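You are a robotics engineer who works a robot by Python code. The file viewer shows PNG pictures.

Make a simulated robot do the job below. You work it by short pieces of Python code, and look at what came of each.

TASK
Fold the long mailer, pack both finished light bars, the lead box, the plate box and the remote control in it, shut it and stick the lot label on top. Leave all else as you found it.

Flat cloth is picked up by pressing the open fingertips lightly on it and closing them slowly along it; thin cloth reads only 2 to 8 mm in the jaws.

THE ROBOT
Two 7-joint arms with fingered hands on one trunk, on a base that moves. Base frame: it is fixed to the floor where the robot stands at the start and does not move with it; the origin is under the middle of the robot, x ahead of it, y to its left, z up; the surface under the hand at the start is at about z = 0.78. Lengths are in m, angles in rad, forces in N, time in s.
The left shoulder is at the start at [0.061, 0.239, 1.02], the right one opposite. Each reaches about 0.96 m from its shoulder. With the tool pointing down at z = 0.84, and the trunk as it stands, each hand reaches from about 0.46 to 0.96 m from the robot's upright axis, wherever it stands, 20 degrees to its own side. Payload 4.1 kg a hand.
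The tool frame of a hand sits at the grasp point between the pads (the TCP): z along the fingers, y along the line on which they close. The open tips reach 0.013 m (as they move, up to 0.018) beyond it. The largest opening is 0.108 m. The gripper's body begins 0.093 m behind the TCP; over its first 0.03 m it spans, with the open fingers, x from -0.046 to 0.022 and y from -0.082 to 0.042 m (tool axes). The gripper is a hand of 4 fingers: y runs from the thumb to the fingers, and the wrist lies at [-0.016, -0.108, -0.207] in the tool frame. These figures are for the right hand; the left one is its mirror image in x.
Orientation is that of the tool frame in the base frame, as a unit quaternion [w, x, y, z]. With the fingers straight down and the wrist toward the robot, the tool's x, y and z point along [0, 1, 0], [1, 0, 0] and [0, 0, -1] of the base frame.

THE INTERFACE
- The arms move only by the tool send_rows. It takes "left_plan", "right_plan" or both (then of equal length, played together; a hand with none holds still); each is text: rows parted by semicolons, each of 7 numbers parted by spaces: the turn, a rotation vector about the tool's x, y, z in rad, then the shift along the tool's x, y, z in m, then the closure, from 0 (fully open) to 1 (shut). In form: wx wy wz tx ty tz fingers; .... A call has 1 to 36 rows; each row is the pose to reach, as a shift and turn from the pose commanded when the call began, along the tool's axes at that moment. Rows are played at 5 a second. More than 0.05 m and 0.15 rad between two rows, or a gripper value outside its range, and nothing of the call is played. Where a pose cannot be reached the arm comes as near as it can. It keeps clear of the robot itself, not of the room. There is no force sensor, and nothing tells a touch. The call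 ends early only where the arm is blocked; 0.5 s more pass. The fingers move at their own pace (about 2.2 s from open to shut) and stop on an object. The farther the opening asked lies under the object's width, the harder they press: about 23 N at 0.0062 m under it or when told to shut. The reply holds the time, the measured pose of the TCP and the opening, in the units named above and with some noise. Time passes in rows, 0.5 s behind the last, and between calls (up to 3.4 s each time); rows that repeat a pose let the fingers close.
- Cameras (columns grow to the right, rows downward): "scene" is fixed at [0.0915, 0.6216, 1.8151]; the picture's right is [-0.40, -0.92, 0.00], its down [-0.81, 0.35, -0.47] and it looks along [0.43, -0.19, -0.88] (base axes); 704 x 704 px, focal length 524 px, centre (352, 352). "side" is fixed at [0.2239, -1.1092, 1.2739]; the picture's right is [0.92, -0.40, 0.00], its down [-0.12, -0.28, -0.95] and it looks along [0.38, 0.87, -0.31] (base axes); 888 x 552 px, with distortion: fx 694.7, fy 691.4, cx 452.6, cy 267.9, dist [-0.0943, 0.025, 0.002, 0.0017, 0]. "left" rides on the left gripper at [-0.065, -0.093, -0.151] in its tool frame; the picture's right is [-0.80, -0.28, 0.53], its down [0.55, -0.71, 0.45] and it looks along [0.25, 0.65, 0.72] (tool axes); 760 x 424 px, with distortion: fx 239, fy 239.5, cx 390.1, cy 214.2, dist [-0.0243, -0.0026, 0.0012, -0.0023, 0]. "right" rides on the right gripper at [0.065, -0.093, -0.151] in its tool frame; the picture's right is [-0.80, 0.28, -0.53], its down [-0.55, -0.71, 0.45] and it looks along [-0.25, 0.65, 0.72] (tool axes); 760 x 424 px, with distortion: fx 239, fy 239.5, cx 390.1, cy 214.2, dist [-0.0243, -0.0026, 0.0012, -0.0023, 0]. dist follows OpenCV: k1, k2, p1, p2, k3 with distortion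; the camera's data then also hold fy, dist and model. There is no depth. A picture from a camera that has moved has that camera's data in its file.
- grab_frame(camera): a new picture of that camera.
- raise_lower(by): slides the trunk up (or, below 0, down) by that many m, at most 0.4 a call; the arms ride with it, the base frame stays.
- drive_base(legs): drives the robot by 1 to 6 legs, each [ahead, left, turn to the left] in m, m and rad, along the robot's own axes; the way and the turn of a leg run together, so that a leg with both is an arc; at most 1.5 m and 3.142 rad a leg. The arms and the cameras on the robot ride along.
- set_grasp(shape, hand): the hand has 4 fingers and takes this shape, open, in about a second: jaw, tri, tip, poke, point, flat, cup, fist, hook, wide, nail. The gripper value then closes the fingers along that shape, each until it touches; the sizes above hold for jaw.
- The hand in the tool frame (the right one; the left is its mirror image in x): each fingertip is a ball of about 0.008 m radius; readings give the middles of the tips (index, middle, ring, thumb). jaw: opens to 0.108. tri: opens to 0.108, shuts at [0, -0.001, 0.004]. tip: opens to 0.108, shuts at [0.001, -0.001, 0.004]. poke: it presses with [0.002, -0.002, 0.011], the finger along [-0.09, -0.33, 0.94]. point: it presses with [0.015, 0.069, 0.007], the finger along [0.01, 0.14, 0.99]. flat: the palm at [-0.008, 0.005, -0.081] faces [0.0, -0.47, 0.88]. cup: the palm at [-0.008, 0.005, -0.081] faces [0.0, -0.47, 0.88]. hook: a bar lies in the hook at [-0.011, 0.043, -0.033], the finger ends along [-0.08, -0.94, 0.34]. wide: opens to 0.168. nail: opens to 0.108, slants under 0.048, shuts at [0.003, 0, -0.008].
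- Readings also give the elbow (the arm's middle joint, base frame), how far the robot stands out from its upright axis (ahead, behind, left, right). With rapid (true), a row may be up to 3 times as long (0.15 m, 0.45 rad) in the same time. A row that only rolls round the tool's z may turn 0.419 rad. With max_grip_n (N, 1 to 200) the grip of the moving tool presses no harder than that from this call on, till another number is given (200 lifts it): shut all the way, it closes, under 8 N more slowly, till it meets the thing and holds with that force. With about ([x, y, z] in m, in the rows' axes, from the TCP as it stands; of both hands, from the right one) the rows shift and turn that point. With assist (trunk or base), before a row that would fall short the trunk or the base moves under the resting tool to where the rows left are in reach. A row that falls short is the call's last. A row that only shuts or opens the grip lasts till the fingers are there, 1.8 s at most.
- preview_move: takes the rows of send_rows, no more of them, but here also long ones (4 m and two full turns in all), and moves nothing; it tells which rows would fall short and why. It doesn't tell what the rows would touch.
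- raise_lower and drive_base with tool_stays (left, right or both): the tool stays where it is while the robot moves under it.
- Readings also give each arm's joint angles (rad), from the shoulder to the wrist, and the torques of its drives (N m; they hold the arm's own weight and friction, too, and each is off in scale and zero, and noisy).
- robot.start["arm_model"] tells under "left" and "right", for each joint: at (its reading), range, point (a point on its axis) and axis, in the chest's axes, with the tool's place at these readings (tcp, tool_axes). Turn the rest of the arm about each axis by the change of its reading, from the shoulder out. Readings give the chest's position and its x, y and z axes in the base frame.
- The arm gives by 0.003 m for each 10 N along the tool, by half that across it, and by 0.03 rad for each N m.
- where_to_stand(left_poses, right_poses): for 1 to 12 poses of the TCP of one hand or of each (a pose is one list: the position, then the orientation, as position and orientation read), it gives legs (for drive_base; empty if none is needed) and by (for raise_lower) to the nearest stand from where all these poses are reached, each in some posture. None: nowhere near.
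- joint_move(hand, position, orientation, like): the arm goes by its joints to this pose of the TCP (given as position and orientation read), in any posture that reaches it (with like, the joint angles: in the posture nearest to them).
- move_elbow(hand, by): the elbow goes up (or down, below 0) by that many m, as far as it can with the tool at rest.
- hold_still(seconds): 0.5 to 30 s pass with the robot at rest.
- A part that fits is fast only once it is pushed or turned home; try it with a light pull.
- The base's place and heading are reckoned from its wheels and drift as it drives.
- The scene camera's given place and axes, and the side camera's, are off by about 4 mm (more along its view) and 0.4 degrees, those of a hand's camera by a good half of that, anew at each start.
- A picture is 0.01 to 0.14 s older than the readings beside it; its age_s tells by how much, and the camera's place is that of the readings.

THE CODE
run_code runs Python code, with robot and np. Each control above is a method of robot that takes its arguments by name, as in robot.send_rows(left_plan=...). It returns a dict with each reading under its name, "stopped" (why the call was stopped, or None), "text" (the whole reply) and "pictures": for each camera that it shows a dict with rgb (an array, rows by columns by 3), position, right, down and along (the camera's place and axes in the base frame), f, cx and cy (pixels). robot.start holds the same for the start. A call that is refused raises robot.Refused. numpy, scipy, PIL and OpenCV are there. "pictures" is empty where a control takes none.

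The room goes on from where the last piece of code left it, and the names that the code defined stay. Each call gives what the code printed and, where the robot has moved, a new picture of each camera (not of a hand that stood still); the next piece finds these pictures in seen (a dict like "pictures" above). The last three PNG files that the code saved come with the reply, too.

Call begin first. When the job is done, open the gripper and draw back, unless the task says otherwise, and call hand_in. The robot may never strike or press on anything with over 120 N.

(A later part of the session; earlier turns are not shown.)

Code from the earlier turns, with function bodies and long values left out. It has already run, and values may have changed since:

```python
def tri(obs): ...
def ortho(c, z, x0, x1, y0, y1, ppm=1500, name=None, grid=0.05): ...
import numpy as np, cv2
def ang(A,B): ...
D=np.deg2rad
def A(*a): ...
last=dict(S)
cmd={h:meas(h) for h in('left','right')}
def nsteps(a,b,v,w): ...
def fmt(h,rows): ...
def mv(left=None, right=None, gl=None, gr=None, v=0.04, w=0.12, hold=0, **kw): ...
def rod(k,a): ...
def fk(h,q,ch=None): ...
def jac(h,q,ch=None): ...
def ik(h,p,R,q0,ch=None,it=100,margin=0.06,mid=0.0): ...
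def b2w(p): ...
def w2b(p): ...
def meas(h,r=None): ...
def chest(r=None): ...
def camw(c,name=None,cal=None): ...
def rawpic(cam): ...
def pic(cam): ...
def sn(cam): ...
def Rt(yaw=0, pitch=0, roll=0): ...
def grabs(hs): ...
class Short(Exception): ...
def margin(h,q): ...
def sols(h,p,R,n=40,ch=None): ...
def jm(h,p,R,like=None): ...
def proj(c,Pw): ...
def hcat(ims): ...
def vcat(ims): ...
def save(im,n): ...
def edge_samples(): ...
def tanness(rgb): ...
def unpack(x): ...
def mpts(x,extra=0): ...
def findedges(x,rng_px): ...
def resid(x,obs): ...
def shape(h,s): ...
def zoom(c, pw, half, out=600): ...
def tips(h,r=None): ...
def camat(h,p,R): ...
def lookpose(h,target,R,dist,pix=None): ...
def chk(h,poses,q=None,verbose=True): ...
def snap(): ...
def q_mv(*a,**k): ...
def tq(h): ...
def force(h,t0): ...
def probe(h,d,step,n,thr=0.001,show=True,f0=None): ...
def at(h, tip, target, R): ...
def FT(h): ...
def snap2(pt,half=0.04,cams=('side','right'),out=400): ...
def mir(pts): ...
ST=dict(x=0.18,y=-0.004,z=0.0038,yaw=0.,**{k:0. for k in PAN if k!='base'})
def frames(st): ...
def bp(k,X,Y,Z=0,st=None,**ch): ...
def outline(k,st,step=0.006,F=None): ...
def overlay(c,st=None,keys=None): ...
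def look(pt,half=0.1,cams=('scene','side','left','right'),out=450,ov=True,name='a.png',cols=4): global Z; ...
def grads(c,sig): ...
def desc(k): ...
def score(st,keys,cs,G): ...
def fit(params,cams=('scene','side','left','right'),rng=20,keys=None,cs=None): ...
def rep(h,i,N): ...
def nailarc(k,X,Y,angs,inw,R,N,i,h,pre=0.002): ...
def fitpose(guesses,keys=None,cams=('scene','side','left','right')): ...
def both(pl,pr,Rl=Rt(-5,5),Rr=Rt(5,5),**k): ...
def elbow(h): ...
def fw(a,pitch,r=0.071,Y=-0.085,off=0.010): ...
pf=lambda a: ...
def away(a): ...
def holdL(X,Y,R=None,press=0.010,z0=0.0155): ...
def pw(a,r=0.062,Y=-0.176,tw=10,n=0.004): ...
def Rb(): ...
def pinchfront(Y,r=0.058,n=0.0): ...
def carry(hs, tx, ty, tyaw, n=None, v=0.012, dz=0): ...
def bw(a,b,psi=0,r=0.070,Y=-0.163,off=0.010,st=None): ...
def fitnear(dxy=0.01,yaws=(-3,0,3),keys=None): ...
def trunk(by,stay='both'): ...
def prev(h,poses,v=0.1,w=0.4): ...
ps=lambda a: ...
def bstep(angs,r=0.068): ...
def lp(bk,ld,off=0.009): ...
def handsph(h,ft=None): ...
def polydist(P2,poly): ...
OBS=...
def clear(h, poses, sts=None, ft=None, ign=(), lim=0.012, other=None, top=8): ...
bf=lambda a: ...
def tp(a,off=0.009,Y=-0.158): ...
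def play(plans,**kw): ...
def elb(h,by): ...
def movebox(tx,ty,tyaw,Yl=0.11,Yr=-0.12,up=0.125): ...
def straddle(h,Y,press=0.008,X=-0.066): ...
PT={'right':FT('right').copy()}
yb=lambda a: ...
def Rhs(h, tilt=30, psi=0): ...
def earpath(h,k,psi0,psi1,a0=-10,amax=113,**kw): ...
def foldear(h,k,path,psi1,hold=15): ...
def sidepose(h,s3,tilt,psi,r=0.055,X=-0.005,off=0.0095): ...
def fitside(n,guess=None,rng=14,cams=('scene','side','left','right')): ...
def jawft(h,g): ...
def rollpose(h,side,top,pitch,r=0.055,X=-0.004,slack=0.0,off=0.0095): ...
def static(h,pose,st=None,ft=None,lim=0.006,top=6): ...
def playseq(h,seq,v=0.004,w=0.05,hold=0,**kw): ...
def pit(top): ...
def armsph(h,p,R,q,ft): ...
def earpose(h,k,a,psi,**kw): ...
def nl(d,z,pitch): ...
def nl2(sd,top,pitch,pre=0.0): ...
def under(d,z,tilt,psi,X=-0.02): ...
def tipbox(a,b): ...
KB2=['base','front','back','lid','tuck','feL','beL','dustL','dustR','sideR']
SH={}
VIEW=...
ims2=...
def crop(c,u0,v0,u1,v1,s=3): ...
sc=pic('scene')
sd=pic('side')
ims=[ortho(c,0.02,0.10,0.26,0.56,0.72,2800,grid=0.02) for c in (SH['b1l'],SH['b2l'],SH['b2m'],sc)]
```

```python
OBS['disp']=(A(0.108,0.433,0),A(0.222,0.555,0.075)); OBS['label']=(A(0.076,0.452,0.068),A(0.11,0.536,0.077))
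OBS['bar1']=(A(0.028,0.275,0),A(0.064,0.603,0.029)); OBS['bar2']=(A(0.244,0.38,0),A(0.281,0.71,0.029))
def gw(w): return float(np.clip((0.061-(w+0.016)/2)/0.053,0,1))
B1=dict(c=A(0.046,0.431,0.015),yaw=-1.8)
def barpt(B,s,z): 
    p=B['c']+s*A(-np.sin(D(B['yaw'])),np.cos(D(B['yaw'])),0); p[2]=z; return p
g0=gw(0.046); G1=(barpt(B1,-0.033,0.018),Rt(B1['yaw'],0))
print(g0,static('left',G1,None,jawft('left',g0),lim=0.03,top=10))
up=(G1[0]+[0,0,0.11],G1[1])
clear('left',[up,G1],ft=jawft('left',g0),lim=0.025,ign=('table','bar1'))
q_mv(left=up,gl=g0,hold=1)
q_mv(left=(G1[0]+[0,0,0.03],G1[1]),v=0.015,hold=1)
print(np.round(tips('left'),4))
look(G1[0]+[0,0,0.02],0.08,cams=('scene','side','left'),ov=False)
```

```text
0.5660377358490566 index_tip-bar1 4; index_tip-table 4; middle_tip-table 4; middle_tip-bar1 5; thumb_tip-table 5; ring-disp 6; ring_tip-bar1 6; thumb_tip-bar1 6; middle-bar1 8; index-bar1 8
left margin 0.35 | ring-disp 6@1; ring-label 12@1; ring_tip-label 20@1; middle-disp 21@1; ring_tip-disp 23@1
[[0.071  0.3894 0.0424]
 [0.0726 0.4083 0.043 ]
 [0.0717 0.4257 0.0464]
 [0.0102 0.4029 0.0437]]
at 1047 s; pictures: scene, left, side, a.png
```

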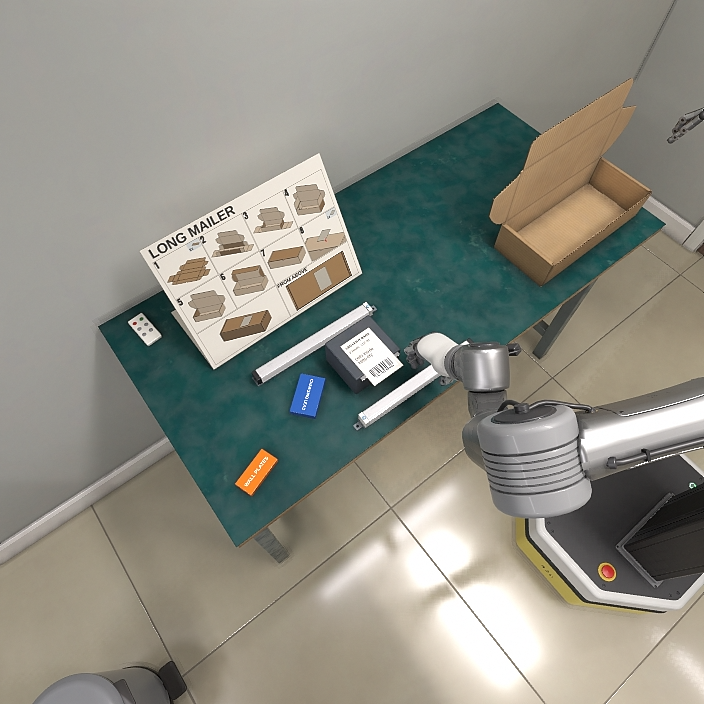

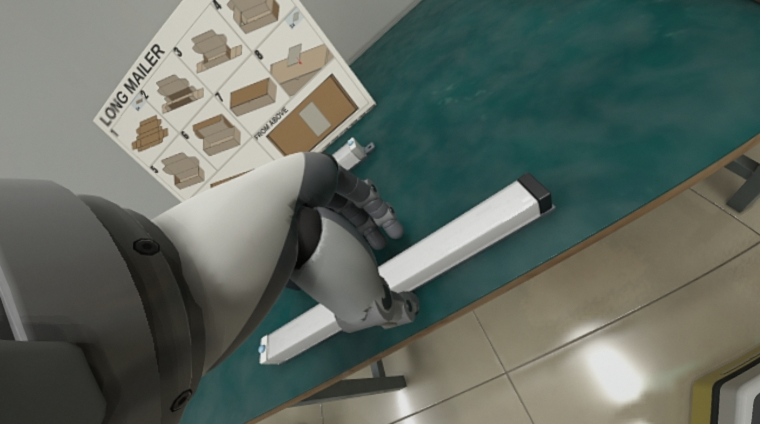

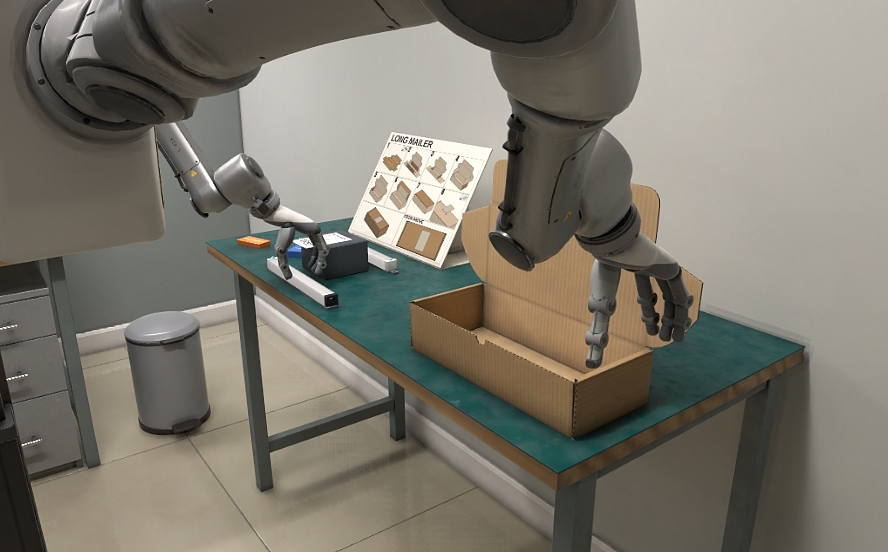

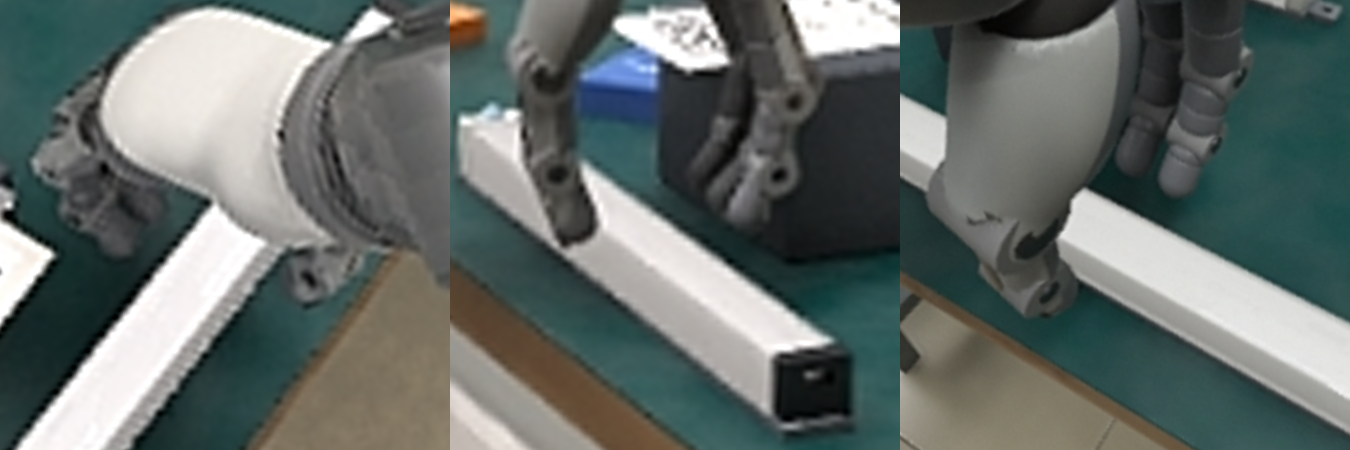

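```python
def goto(h,pose,v=0.01,tol=0.0015,n=1,**kw):
    q_mv(**{h:pose},v=v,hold=1,**kw)
    for i in range(n):
        e_=meas(h)[0]-pose[0]
        if np.abs(e_).max()<tol: break
        q_mv(**{h:(cmd[h][0]-np.clip(e_,-0.005,0.005),pose[1])},v=v,hold=1)
    print(h,'err mm',np.round((meas(h)[0]-pose[0])*1000,1),'ang',round(ang(meas(h)[1],pose[1]),3))
goto('left',G1,v=0.008)
q_mv(gl=1.0,hold=3,max_grip_n=15)
print(last['left_finger_gap'],np.round(tips('left'),4))
q_mv(left=(cmd['left'][0]+[0,0,0.02],None),v=0.005,hold=2)
print(last['left_finger_gap'],np.round(tips('left'),4))
look(B1['c']+[0,0,0.02],0.18,cams=('scene','side','left'),ov=False,out=600)
```

```text
left err mm [ 0.8 -1.7  0.9] ang 0.007
0.0213 [[0.0614 0.3872 0.0148]
 [0.0626 0.4063 0.0148]
 [0.0628 0.4233 0.0181]
 [0.0253 0.3975 0.0154]]
0.0213 [[0.062  0.3879 0.0339]
 [0.0632 0.4069 0.0338]
 [0.0634 0.4238 0.0366]
 [0.0259 0.3982 0.0343]]
at 1052 s; pictures: scene, left, side, a.png
```

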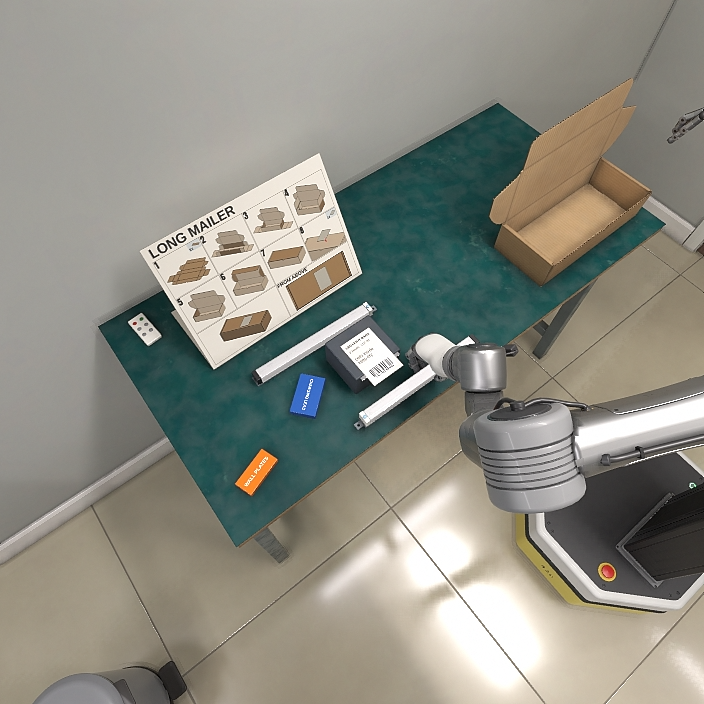

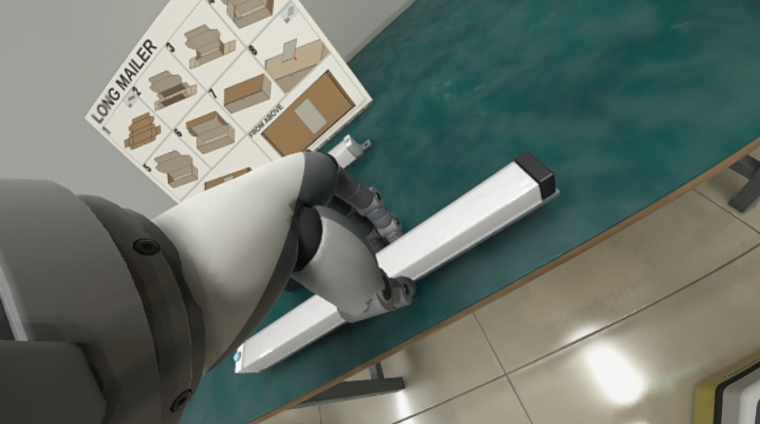

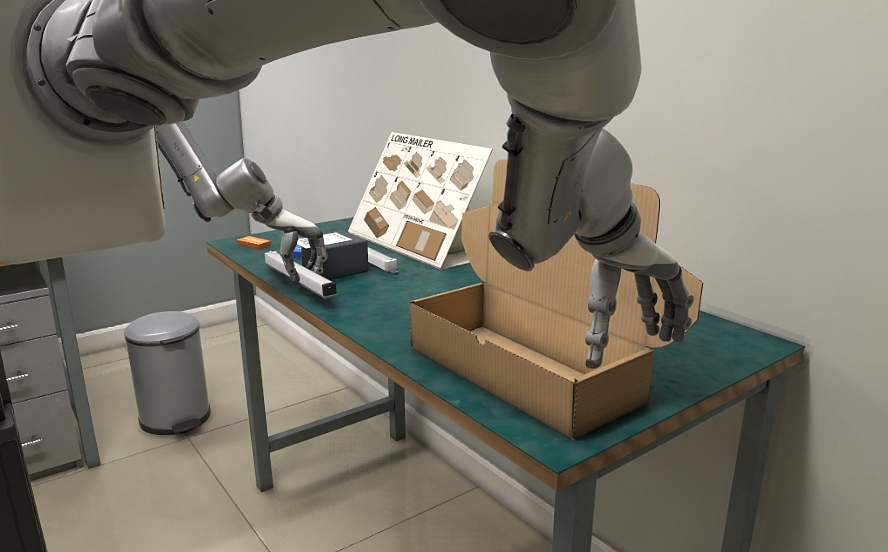

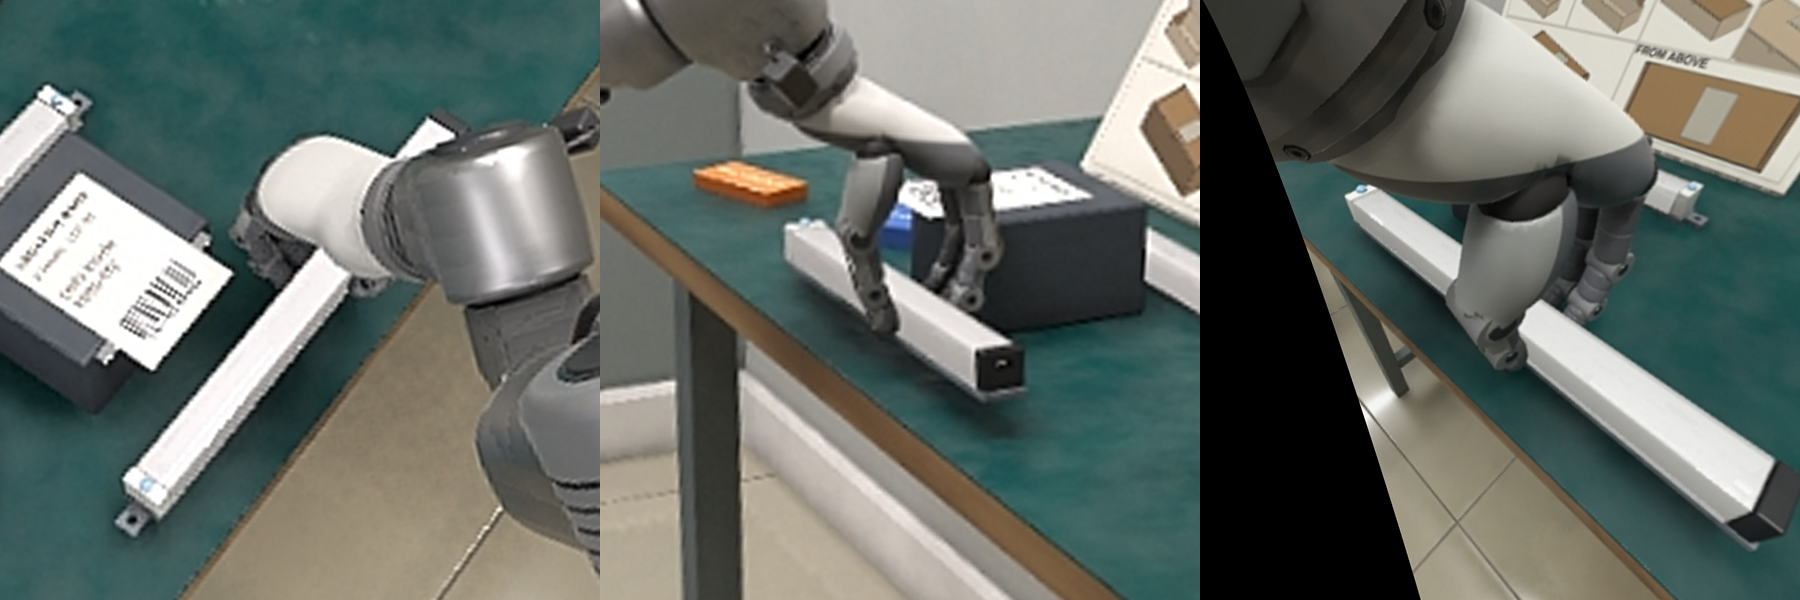

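```python
p0=cmd['left'][0].copy()
q_mv(left=(p0+[0,-0.15,0],None),v=0.015)
q_mv(left=(p0+[0,-0.15,-0.0205],None),v=0.004,hold=1)
q_mv(gl=g0,hold=1)
q_mv(left=(cmd['left'][0]+[0,0.036,0.0],None),v=0.01,hold=1)
cl=pic('left'); 
save(vcat([ortho(c,0.028,0.0,0.09,0.10,0.48,3500,grid=0.01) for c in (cl,pic('scene'))]),'a.png')
print(np.round(tips('left'),4),meas('left')[0])
```

```text
[[0.0769 0.2747 0.0147]
 [0.0777 0.2932 0.0155]
 [0.0782 0.3115 0.0189]
 [0.0137 0.2888 0.0155]] [0.046  0.2842 0.0189]
at 1061 s; pictures: scene, left, side, a.png
```

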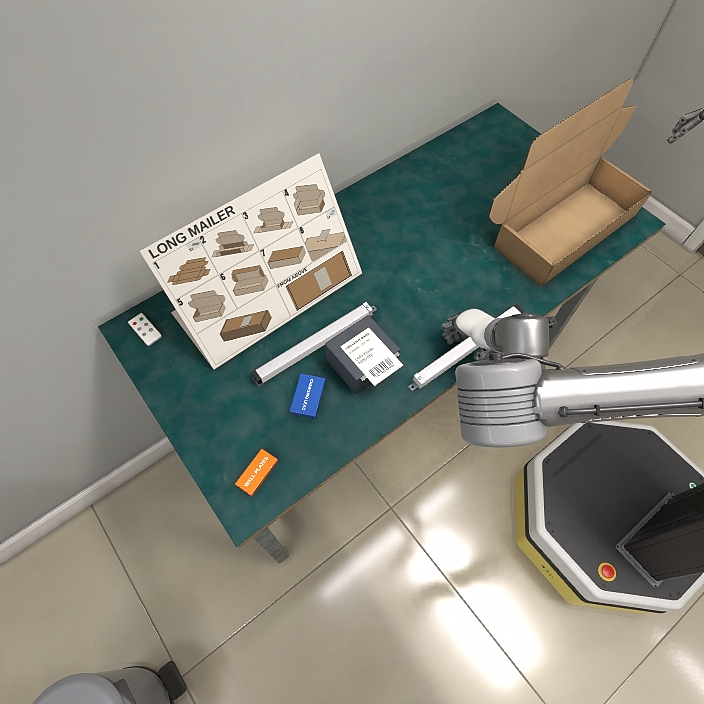

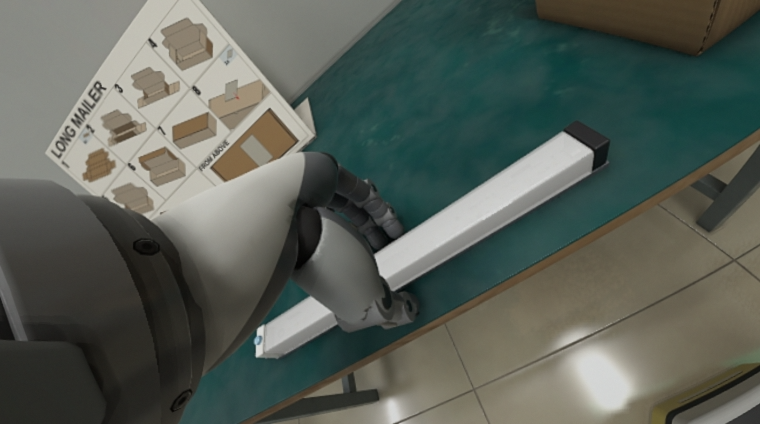

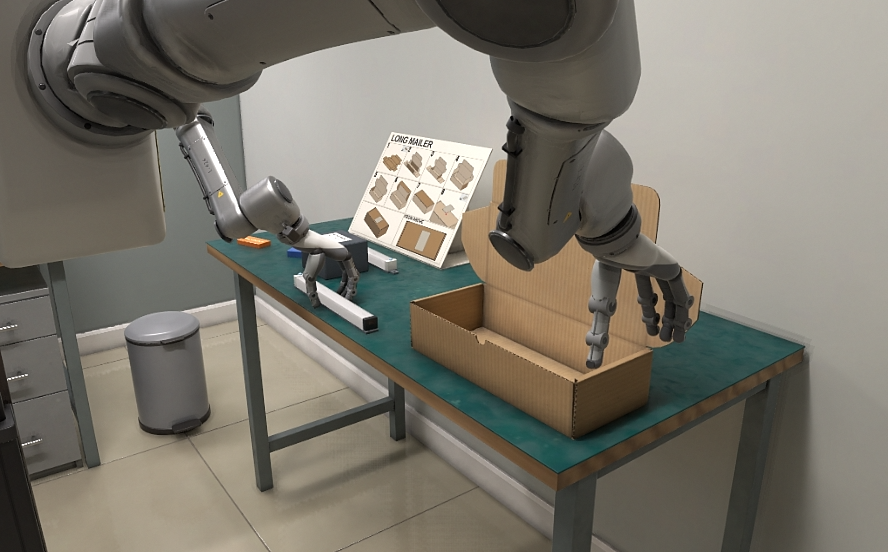

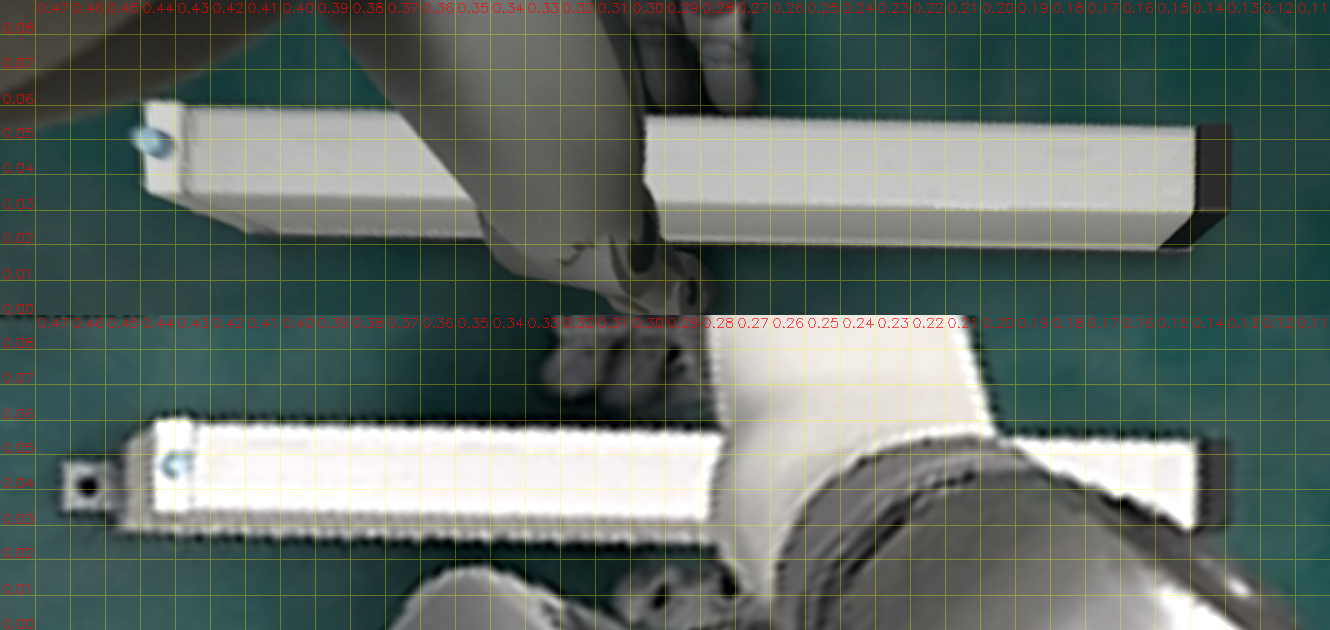

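```python
q_mv(gl=1.0,hold=3,max_grip_n=15)
pg,Rg=meas('left'); print(last['left_finger_gap'],np.round(tips('left'),4))
B1=dict(c=A(0.0447,0.2825,0.015),yaw=-1.1)
rel=Rg.T@(B1['c']-pg); dyaw=B1['yaw']-(-1.8); print('rel',rel)
q_mv(left=(cmd['left'][0]+[0,0,0.03],None),v=0.006,hold=1)
q_mv(left=(cmd['left'][0]+[0,0,0.10],None),v=0.02,hold=1)
fitnear(0.002,(-0.5,0,0.5),KB2+['sideL'])
def place(X,Y,z,rel,yaw): 
    R=Rt(yaw,0); c=bp('base',X,Y); c[2]=z; return (c-R@rel,R)
for X in (0.0,0.01,0.02,0.03):
    for g in (gw(0.022),gw(0.036)):
        print(X,round(g,2),static('left',place(X,-0.005,0.018,rel,ST['yaw']-dyaw),None,jawft('left',g),lim=0.02))
look(cmd['left'][0],0.18,cams=('scene','side','left'),ov=False,out=500)
```

```text
0.0204 [[0.0631 0.2751 0.0143]
 [0.064  0.294  0.0152]
 [0.0637 0.3126 0.0172]
 [0.0268 0.2856 0.0162]]
rel [-0.0018 -0.0012  0.004 ]
{'x': 0.14, 'y': -0.1525, 'yaw': 0.8}
0.0 0.79 index_tip-base 6; middle_tip-base 6; thumb_tip-base 8; index_tip-table 8; middle_tip-table 8; thumb_tip-table 10
0.0 0.66 index_tip-base 6; middle_tip-base 6; thumb_tip-base 8; index_tip-table 8; middle_tip-table 8; thumb_tip-table 10
0.01 0.79 index_tip-base 6; middle_tip-base 6; thumb_tip-base 8; index_tip-table 8; middle_tip-table 8; thumb_tip-table 10
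0.01 0.66 index_tip-base 6; middle_tip-base 6; thumb_tip-base 8; index_tip-table 8; middle_tip-table 8; index-back 9
0.02 0.79 index-back 3; ring-back 4; index_tip-base 6; middle_tip-base 6; index-lid 7; middle-back 7
0.02 0.66 index-back -1; ring-back -0; middle-back 2; index-lid 4; middle-lid 4; ring-lid 6
0.03 0.79 index-back -7; ring-back -6; middle-back -3; middle-lid -3; index-lid -2; ring-lid -2
0.03 0.66 ring-back -10; index-back -9; middle-back -8; middle-lid -5; index-lid -4; ring-lid -4
at 1067 s; pictures: scene, left, side, a.png
```

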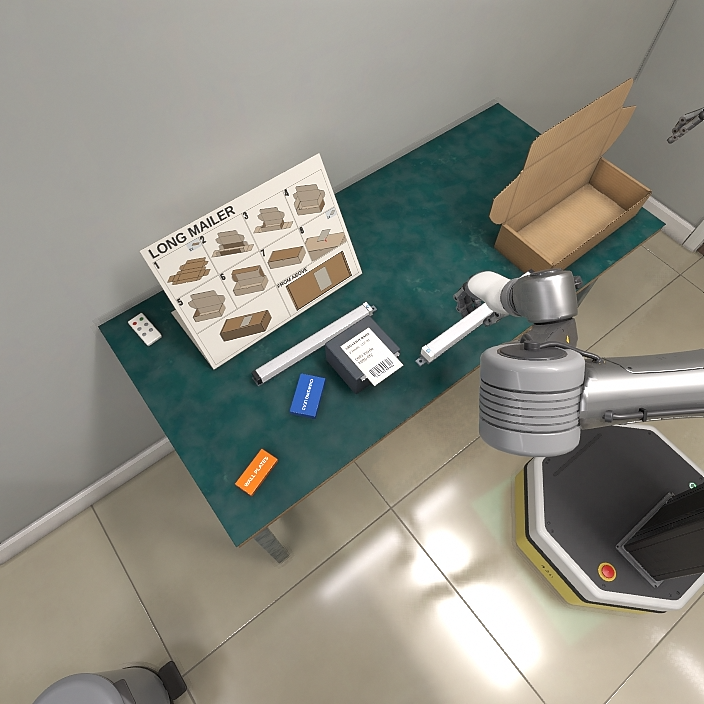

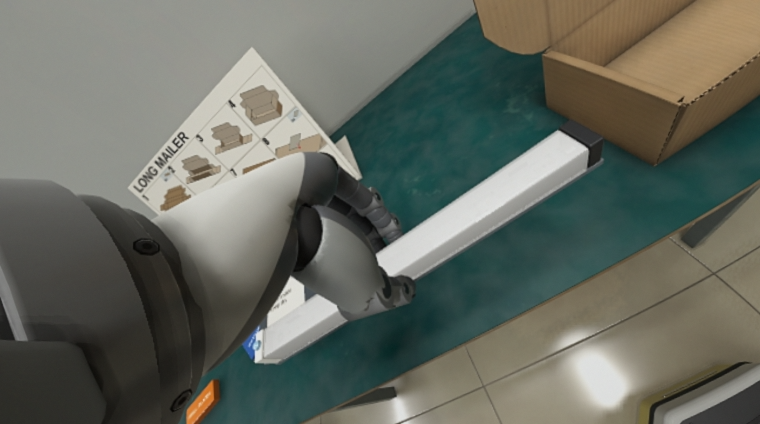

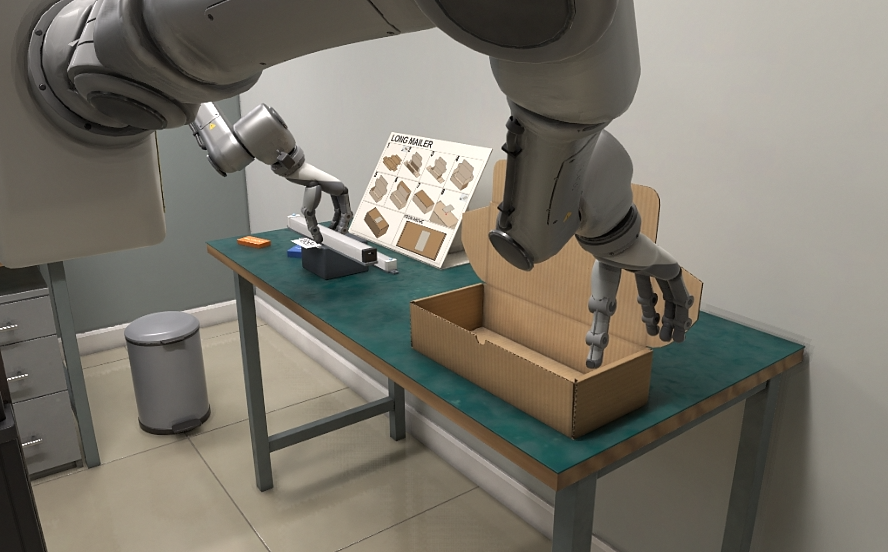

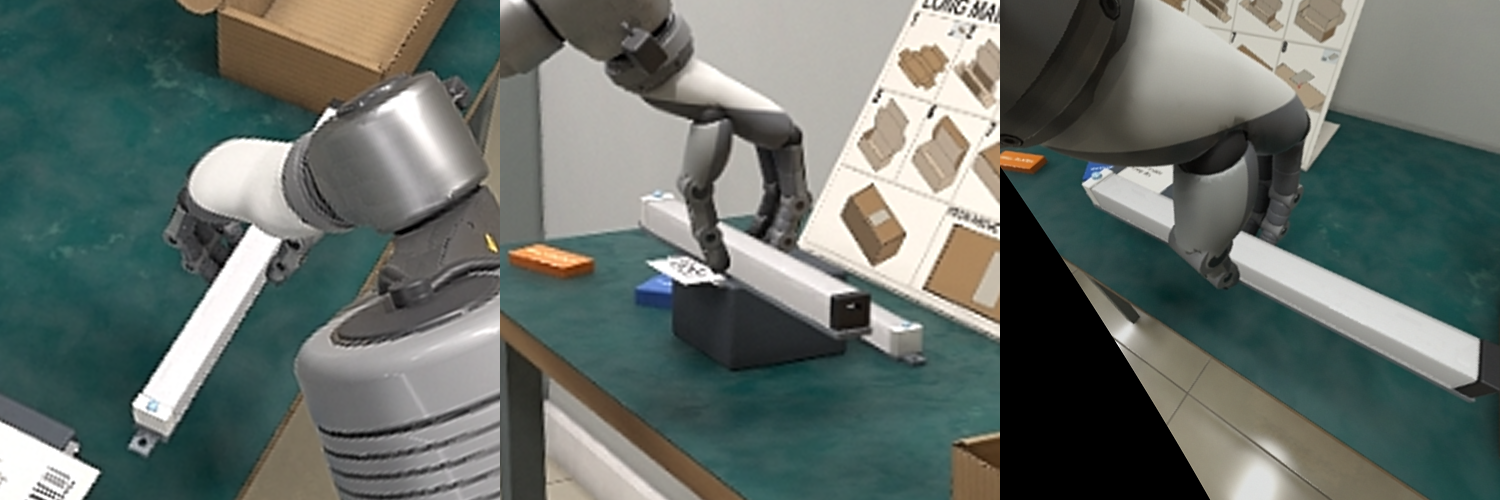

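```python
PL=place(0.006,-0.005,0.018,rel,ST['yaw']-dyaw)
hi=(PL[0]+[0,0,0.125],PL[1])
clear('left',[(A(0.10,0.1,0.15),PL[1]),hi,PL],ft=jawft('left',0.79),lim=0.02,ign=('base','table'))
q_mv(left=[(A(0.10,0.1,0.15),PL[1]),hi],v=0.025)
goto('left',(PL[0]+[0,0,0.088],PL[1]),v=0.01)
cs={c:pic(c) for c in ('scene','side','left','right')}
save(vcat([hcat([zoom(cs[c],bp('base',0.006,s*0.165,0.095),0.05,400)['rgb'] for c in cs]) for s in (1,-1)]),'a.png')
ZZ={(c,s):zoom(cs[c],bp('base',0.006,s*0.165,0.095),0.05,400) for c in cs for s in (1,-1)}
```

```text
left margin 0.17 | index-back 17@2; index-lid 17@2; ring-back 18@2; ring-lid 18@2
left err mm [1.1 0.4 1.1] ang 0.006
at 1074 s; pictures: scene, left, side, a.png
```

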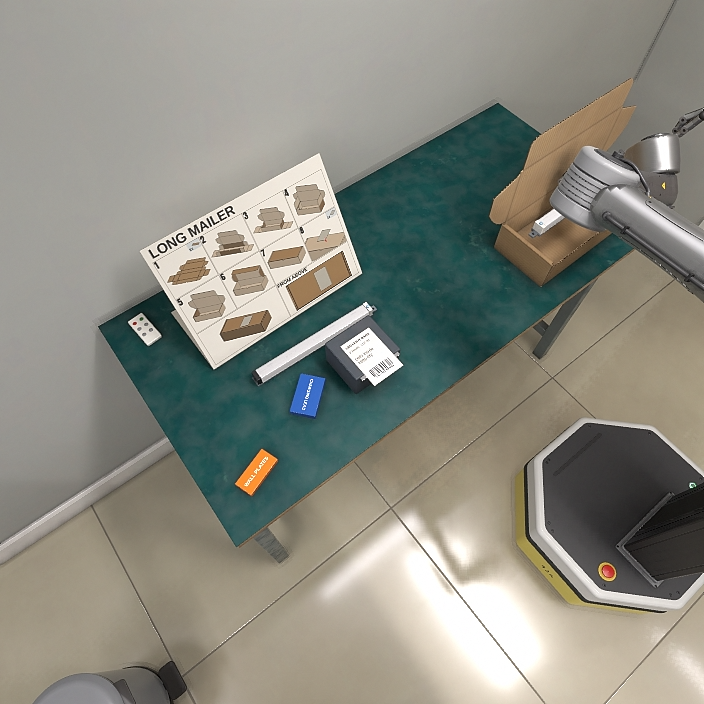

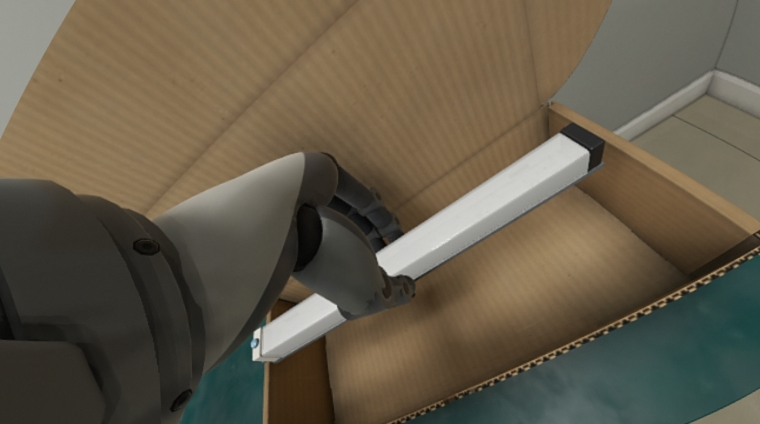

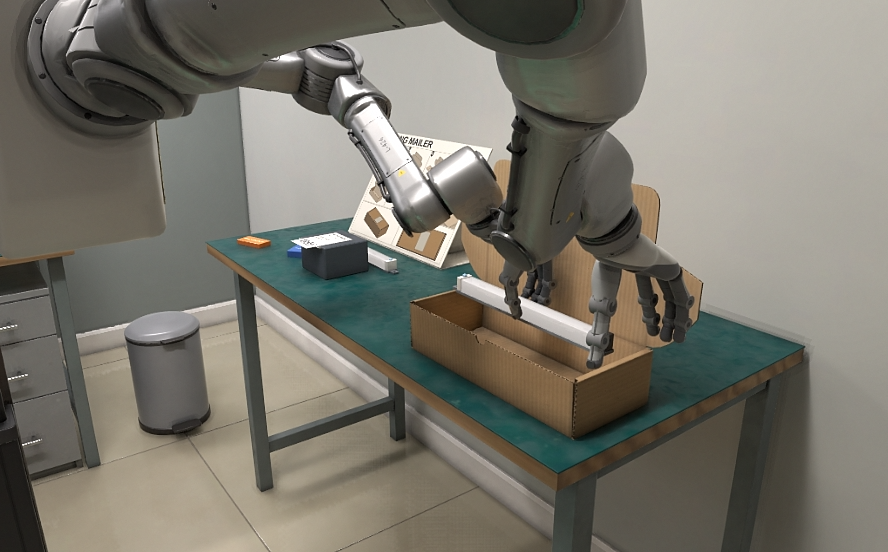

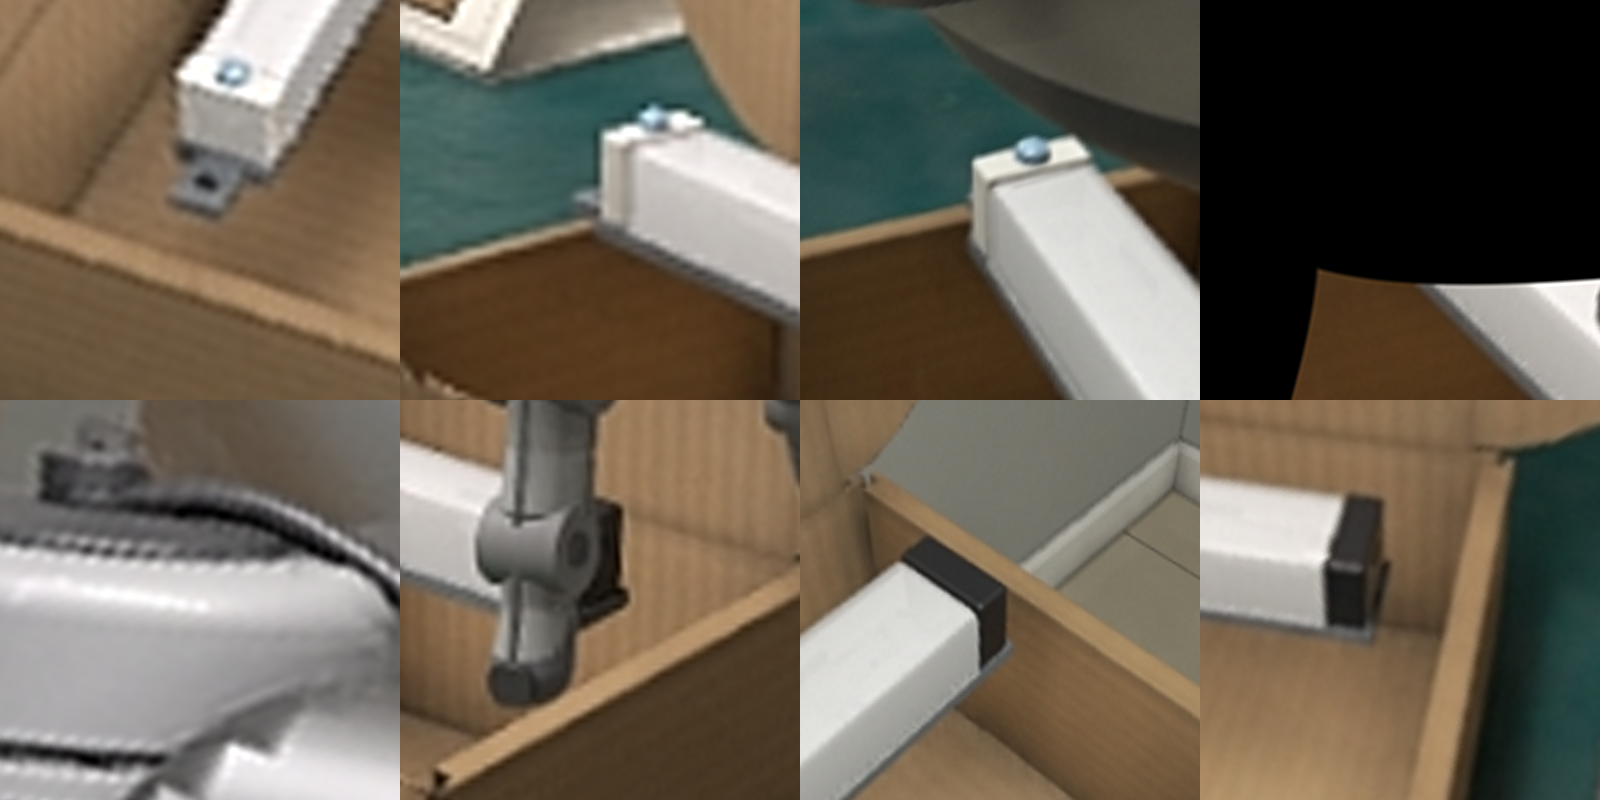

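```python
def inbox(p): R,t=frames(ST)['base']; return np.round(R.T@(p-t),4)
a=inbox(tri([(ZZ['scene',1],232,72),(ZZ['side',1],254,118),(ZZ['left',1],231,150)])[0])
b=inbox(tri([(ZZ['left',-1],210,248),(ZZ['right',-1],173,240)])[0]); print(a,b)
assert a[1]+0.022<0.172 and b[1]>-0.172
q_mv(left=(cmd['left'][0]+[0,0,-0.03],None),v=0.005,hold=1)
S=snap2(bp('base',0.006,0.165,0.06),0.06,('scene',))+snap2(bp('base',0.006,-0.165,0.06),0.06,('right',))
q_mv(left=(cmd['left'][0]+[0,0,-0.05],None),v=0.008,hold=1)
q_mv(left=(cmd['left'][0]+[0,0,-0.0095],None),v=0.002,hold=2); print(meas('left')[0]-cmd['left'][0],meas('left')[0])
S+=snap2(bp('base',0.006,-0.13,0.02),0.08,('left','right'))
save(hcat(S),'a.png')
```

```text
[0.0062 0.1447 0.1215] [-0.0022 -0.1597  0.0877]
[-0.0015  0.0007  0.0024] [ 0.1483 -0.1561  0.0221]
at 1080 s; pictures: scene, left, side, a.png
```

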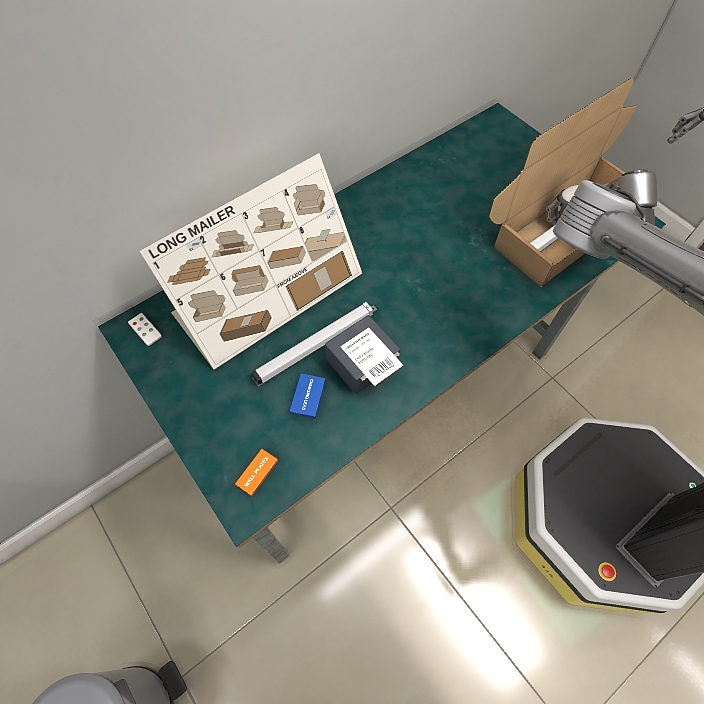

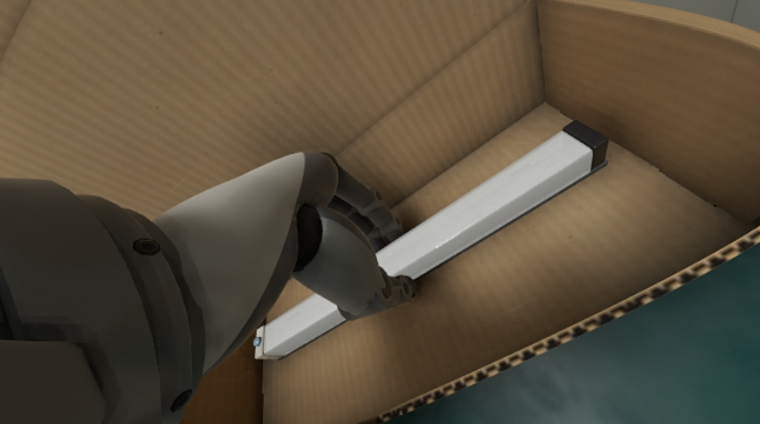

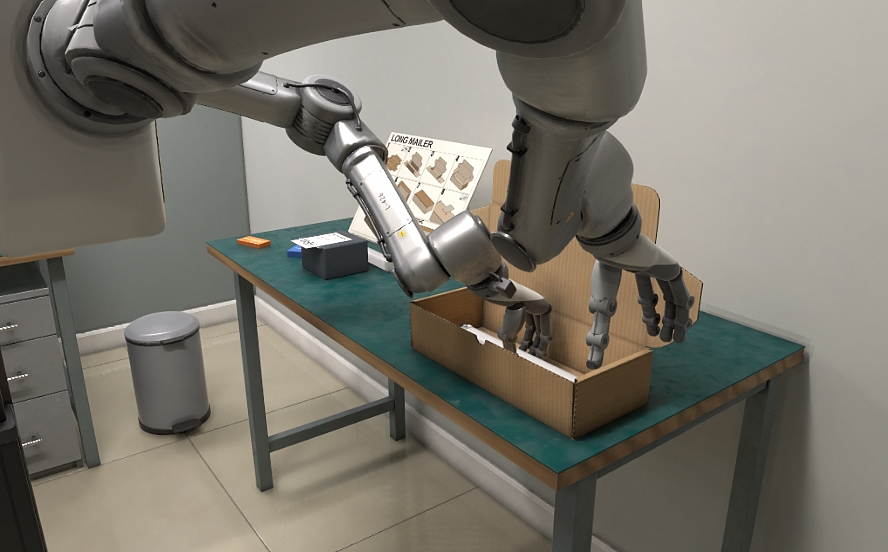

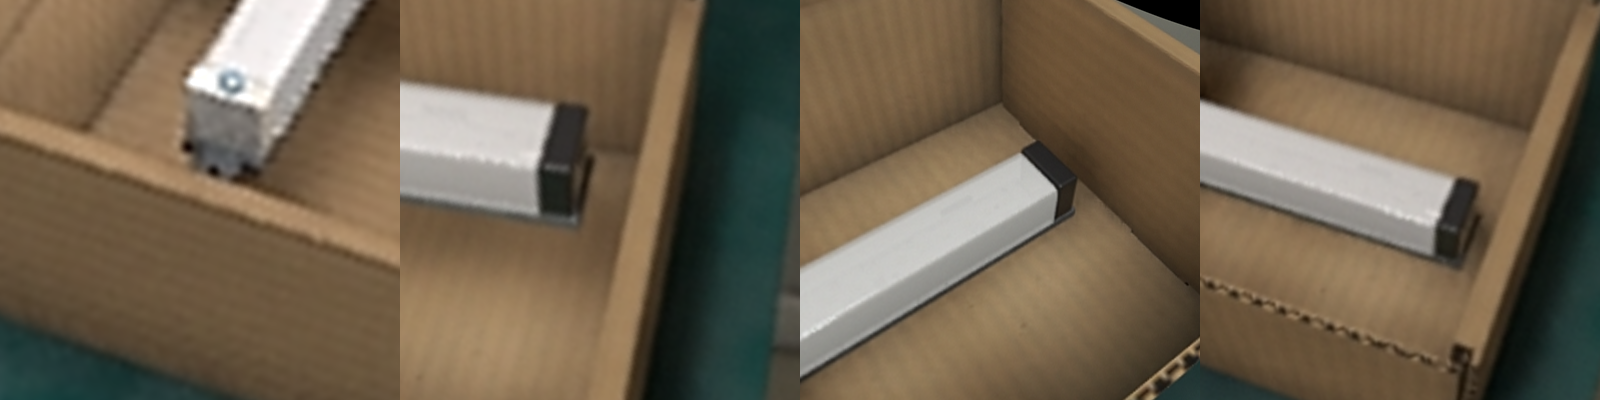

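```python
q_mv(gl=gw(0.038),hold=2)
q_mv(left=(cmd['left'][0]+[0,0,0.03],None),v=0.008)
q_mv(left=(cmd['left'][0]+[-0.015,0,0.10],None),v=0.02)
shape('left','poke')
def pushpose(X,Y,z=0.017,pitch=12,yaw=0):
    p=bp('base',X,Y); p[2]=z; return at('left',PT['left'][0],p,Rt(ST['yaw']+yaw,pitch))
for pitch in (0,6,12,18):
    for X in (-0.026,0.04): print(pitch,X,static('left',pushpose(X,0,pitch=pitch),None,PT['left'],lim=0.015))
cs={c:pic(c) for c in ('scene','side','left','right')}
def orthobox(c,z,ppm=2500,x0=-0.09,x1=0.09,y0=-0.2,y1=0.2,grid=0.02):
    R,t=frames(ST)['base']; t=A(t[0],t[1],0); c2=dict(c); c2.update(position=R.T@(c['position']-t),right=R.T@c['right'],down=R.T@c['down'],along=R.T@c['along'])
    return ortho(c2,z,x0,x1,y0,y1,ppm,grid=grid)
save(vcat([orthobox(cs[c],0.031) for c in ('left','right')]),'a.png')
```

```text
left poke None [[-0.0016, 0.0057, 0.005], [0.0095, -0.0045, -0.0461], [0.027, -0.0079, -0.0543], [-0.0068, -0.0014, -0.0443]] 0.0001
0 -0.026 thumb-front -7; thumbbase-front -3; index_tip-base 5; index_tip-table 7; index-base 12; index-table 14
0 0.04 middle-back -10; middle-lid -10; index-lid -9; ring-back -6; index-back -5; ring-lid -4
6 -0.026 thumb-front -13; thumbbase-front -11; index_tip-base 5; index_tip-table 7; index-base 12; index-table 14
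6 0.04 middle-back -7; middle-lid -5; ring-back -1; index-lid 0; ring-lid 1; index-back 2
12 -0.026 thumbbase-front -14; thumb-front -10; index_tip-base 5; index_tip-table 7; index-base 13; index-table 15
12 0.04 middle-back -2; middle-lid 3; ring-back 4; index_tip-base 5; index_tip-table 7; index-back 9
18 -0.026 thumb-front -10; thumbbase-front -9; index_tip-base 5; index_tip-table 7; index-base 13
18 0.04 middle-back 3; index_tip-base 5; index_tip-table 7; ring-back 9; middle-lid 11; index-base 13
at 1086 s; pictures: scene, left, side, a.png
```

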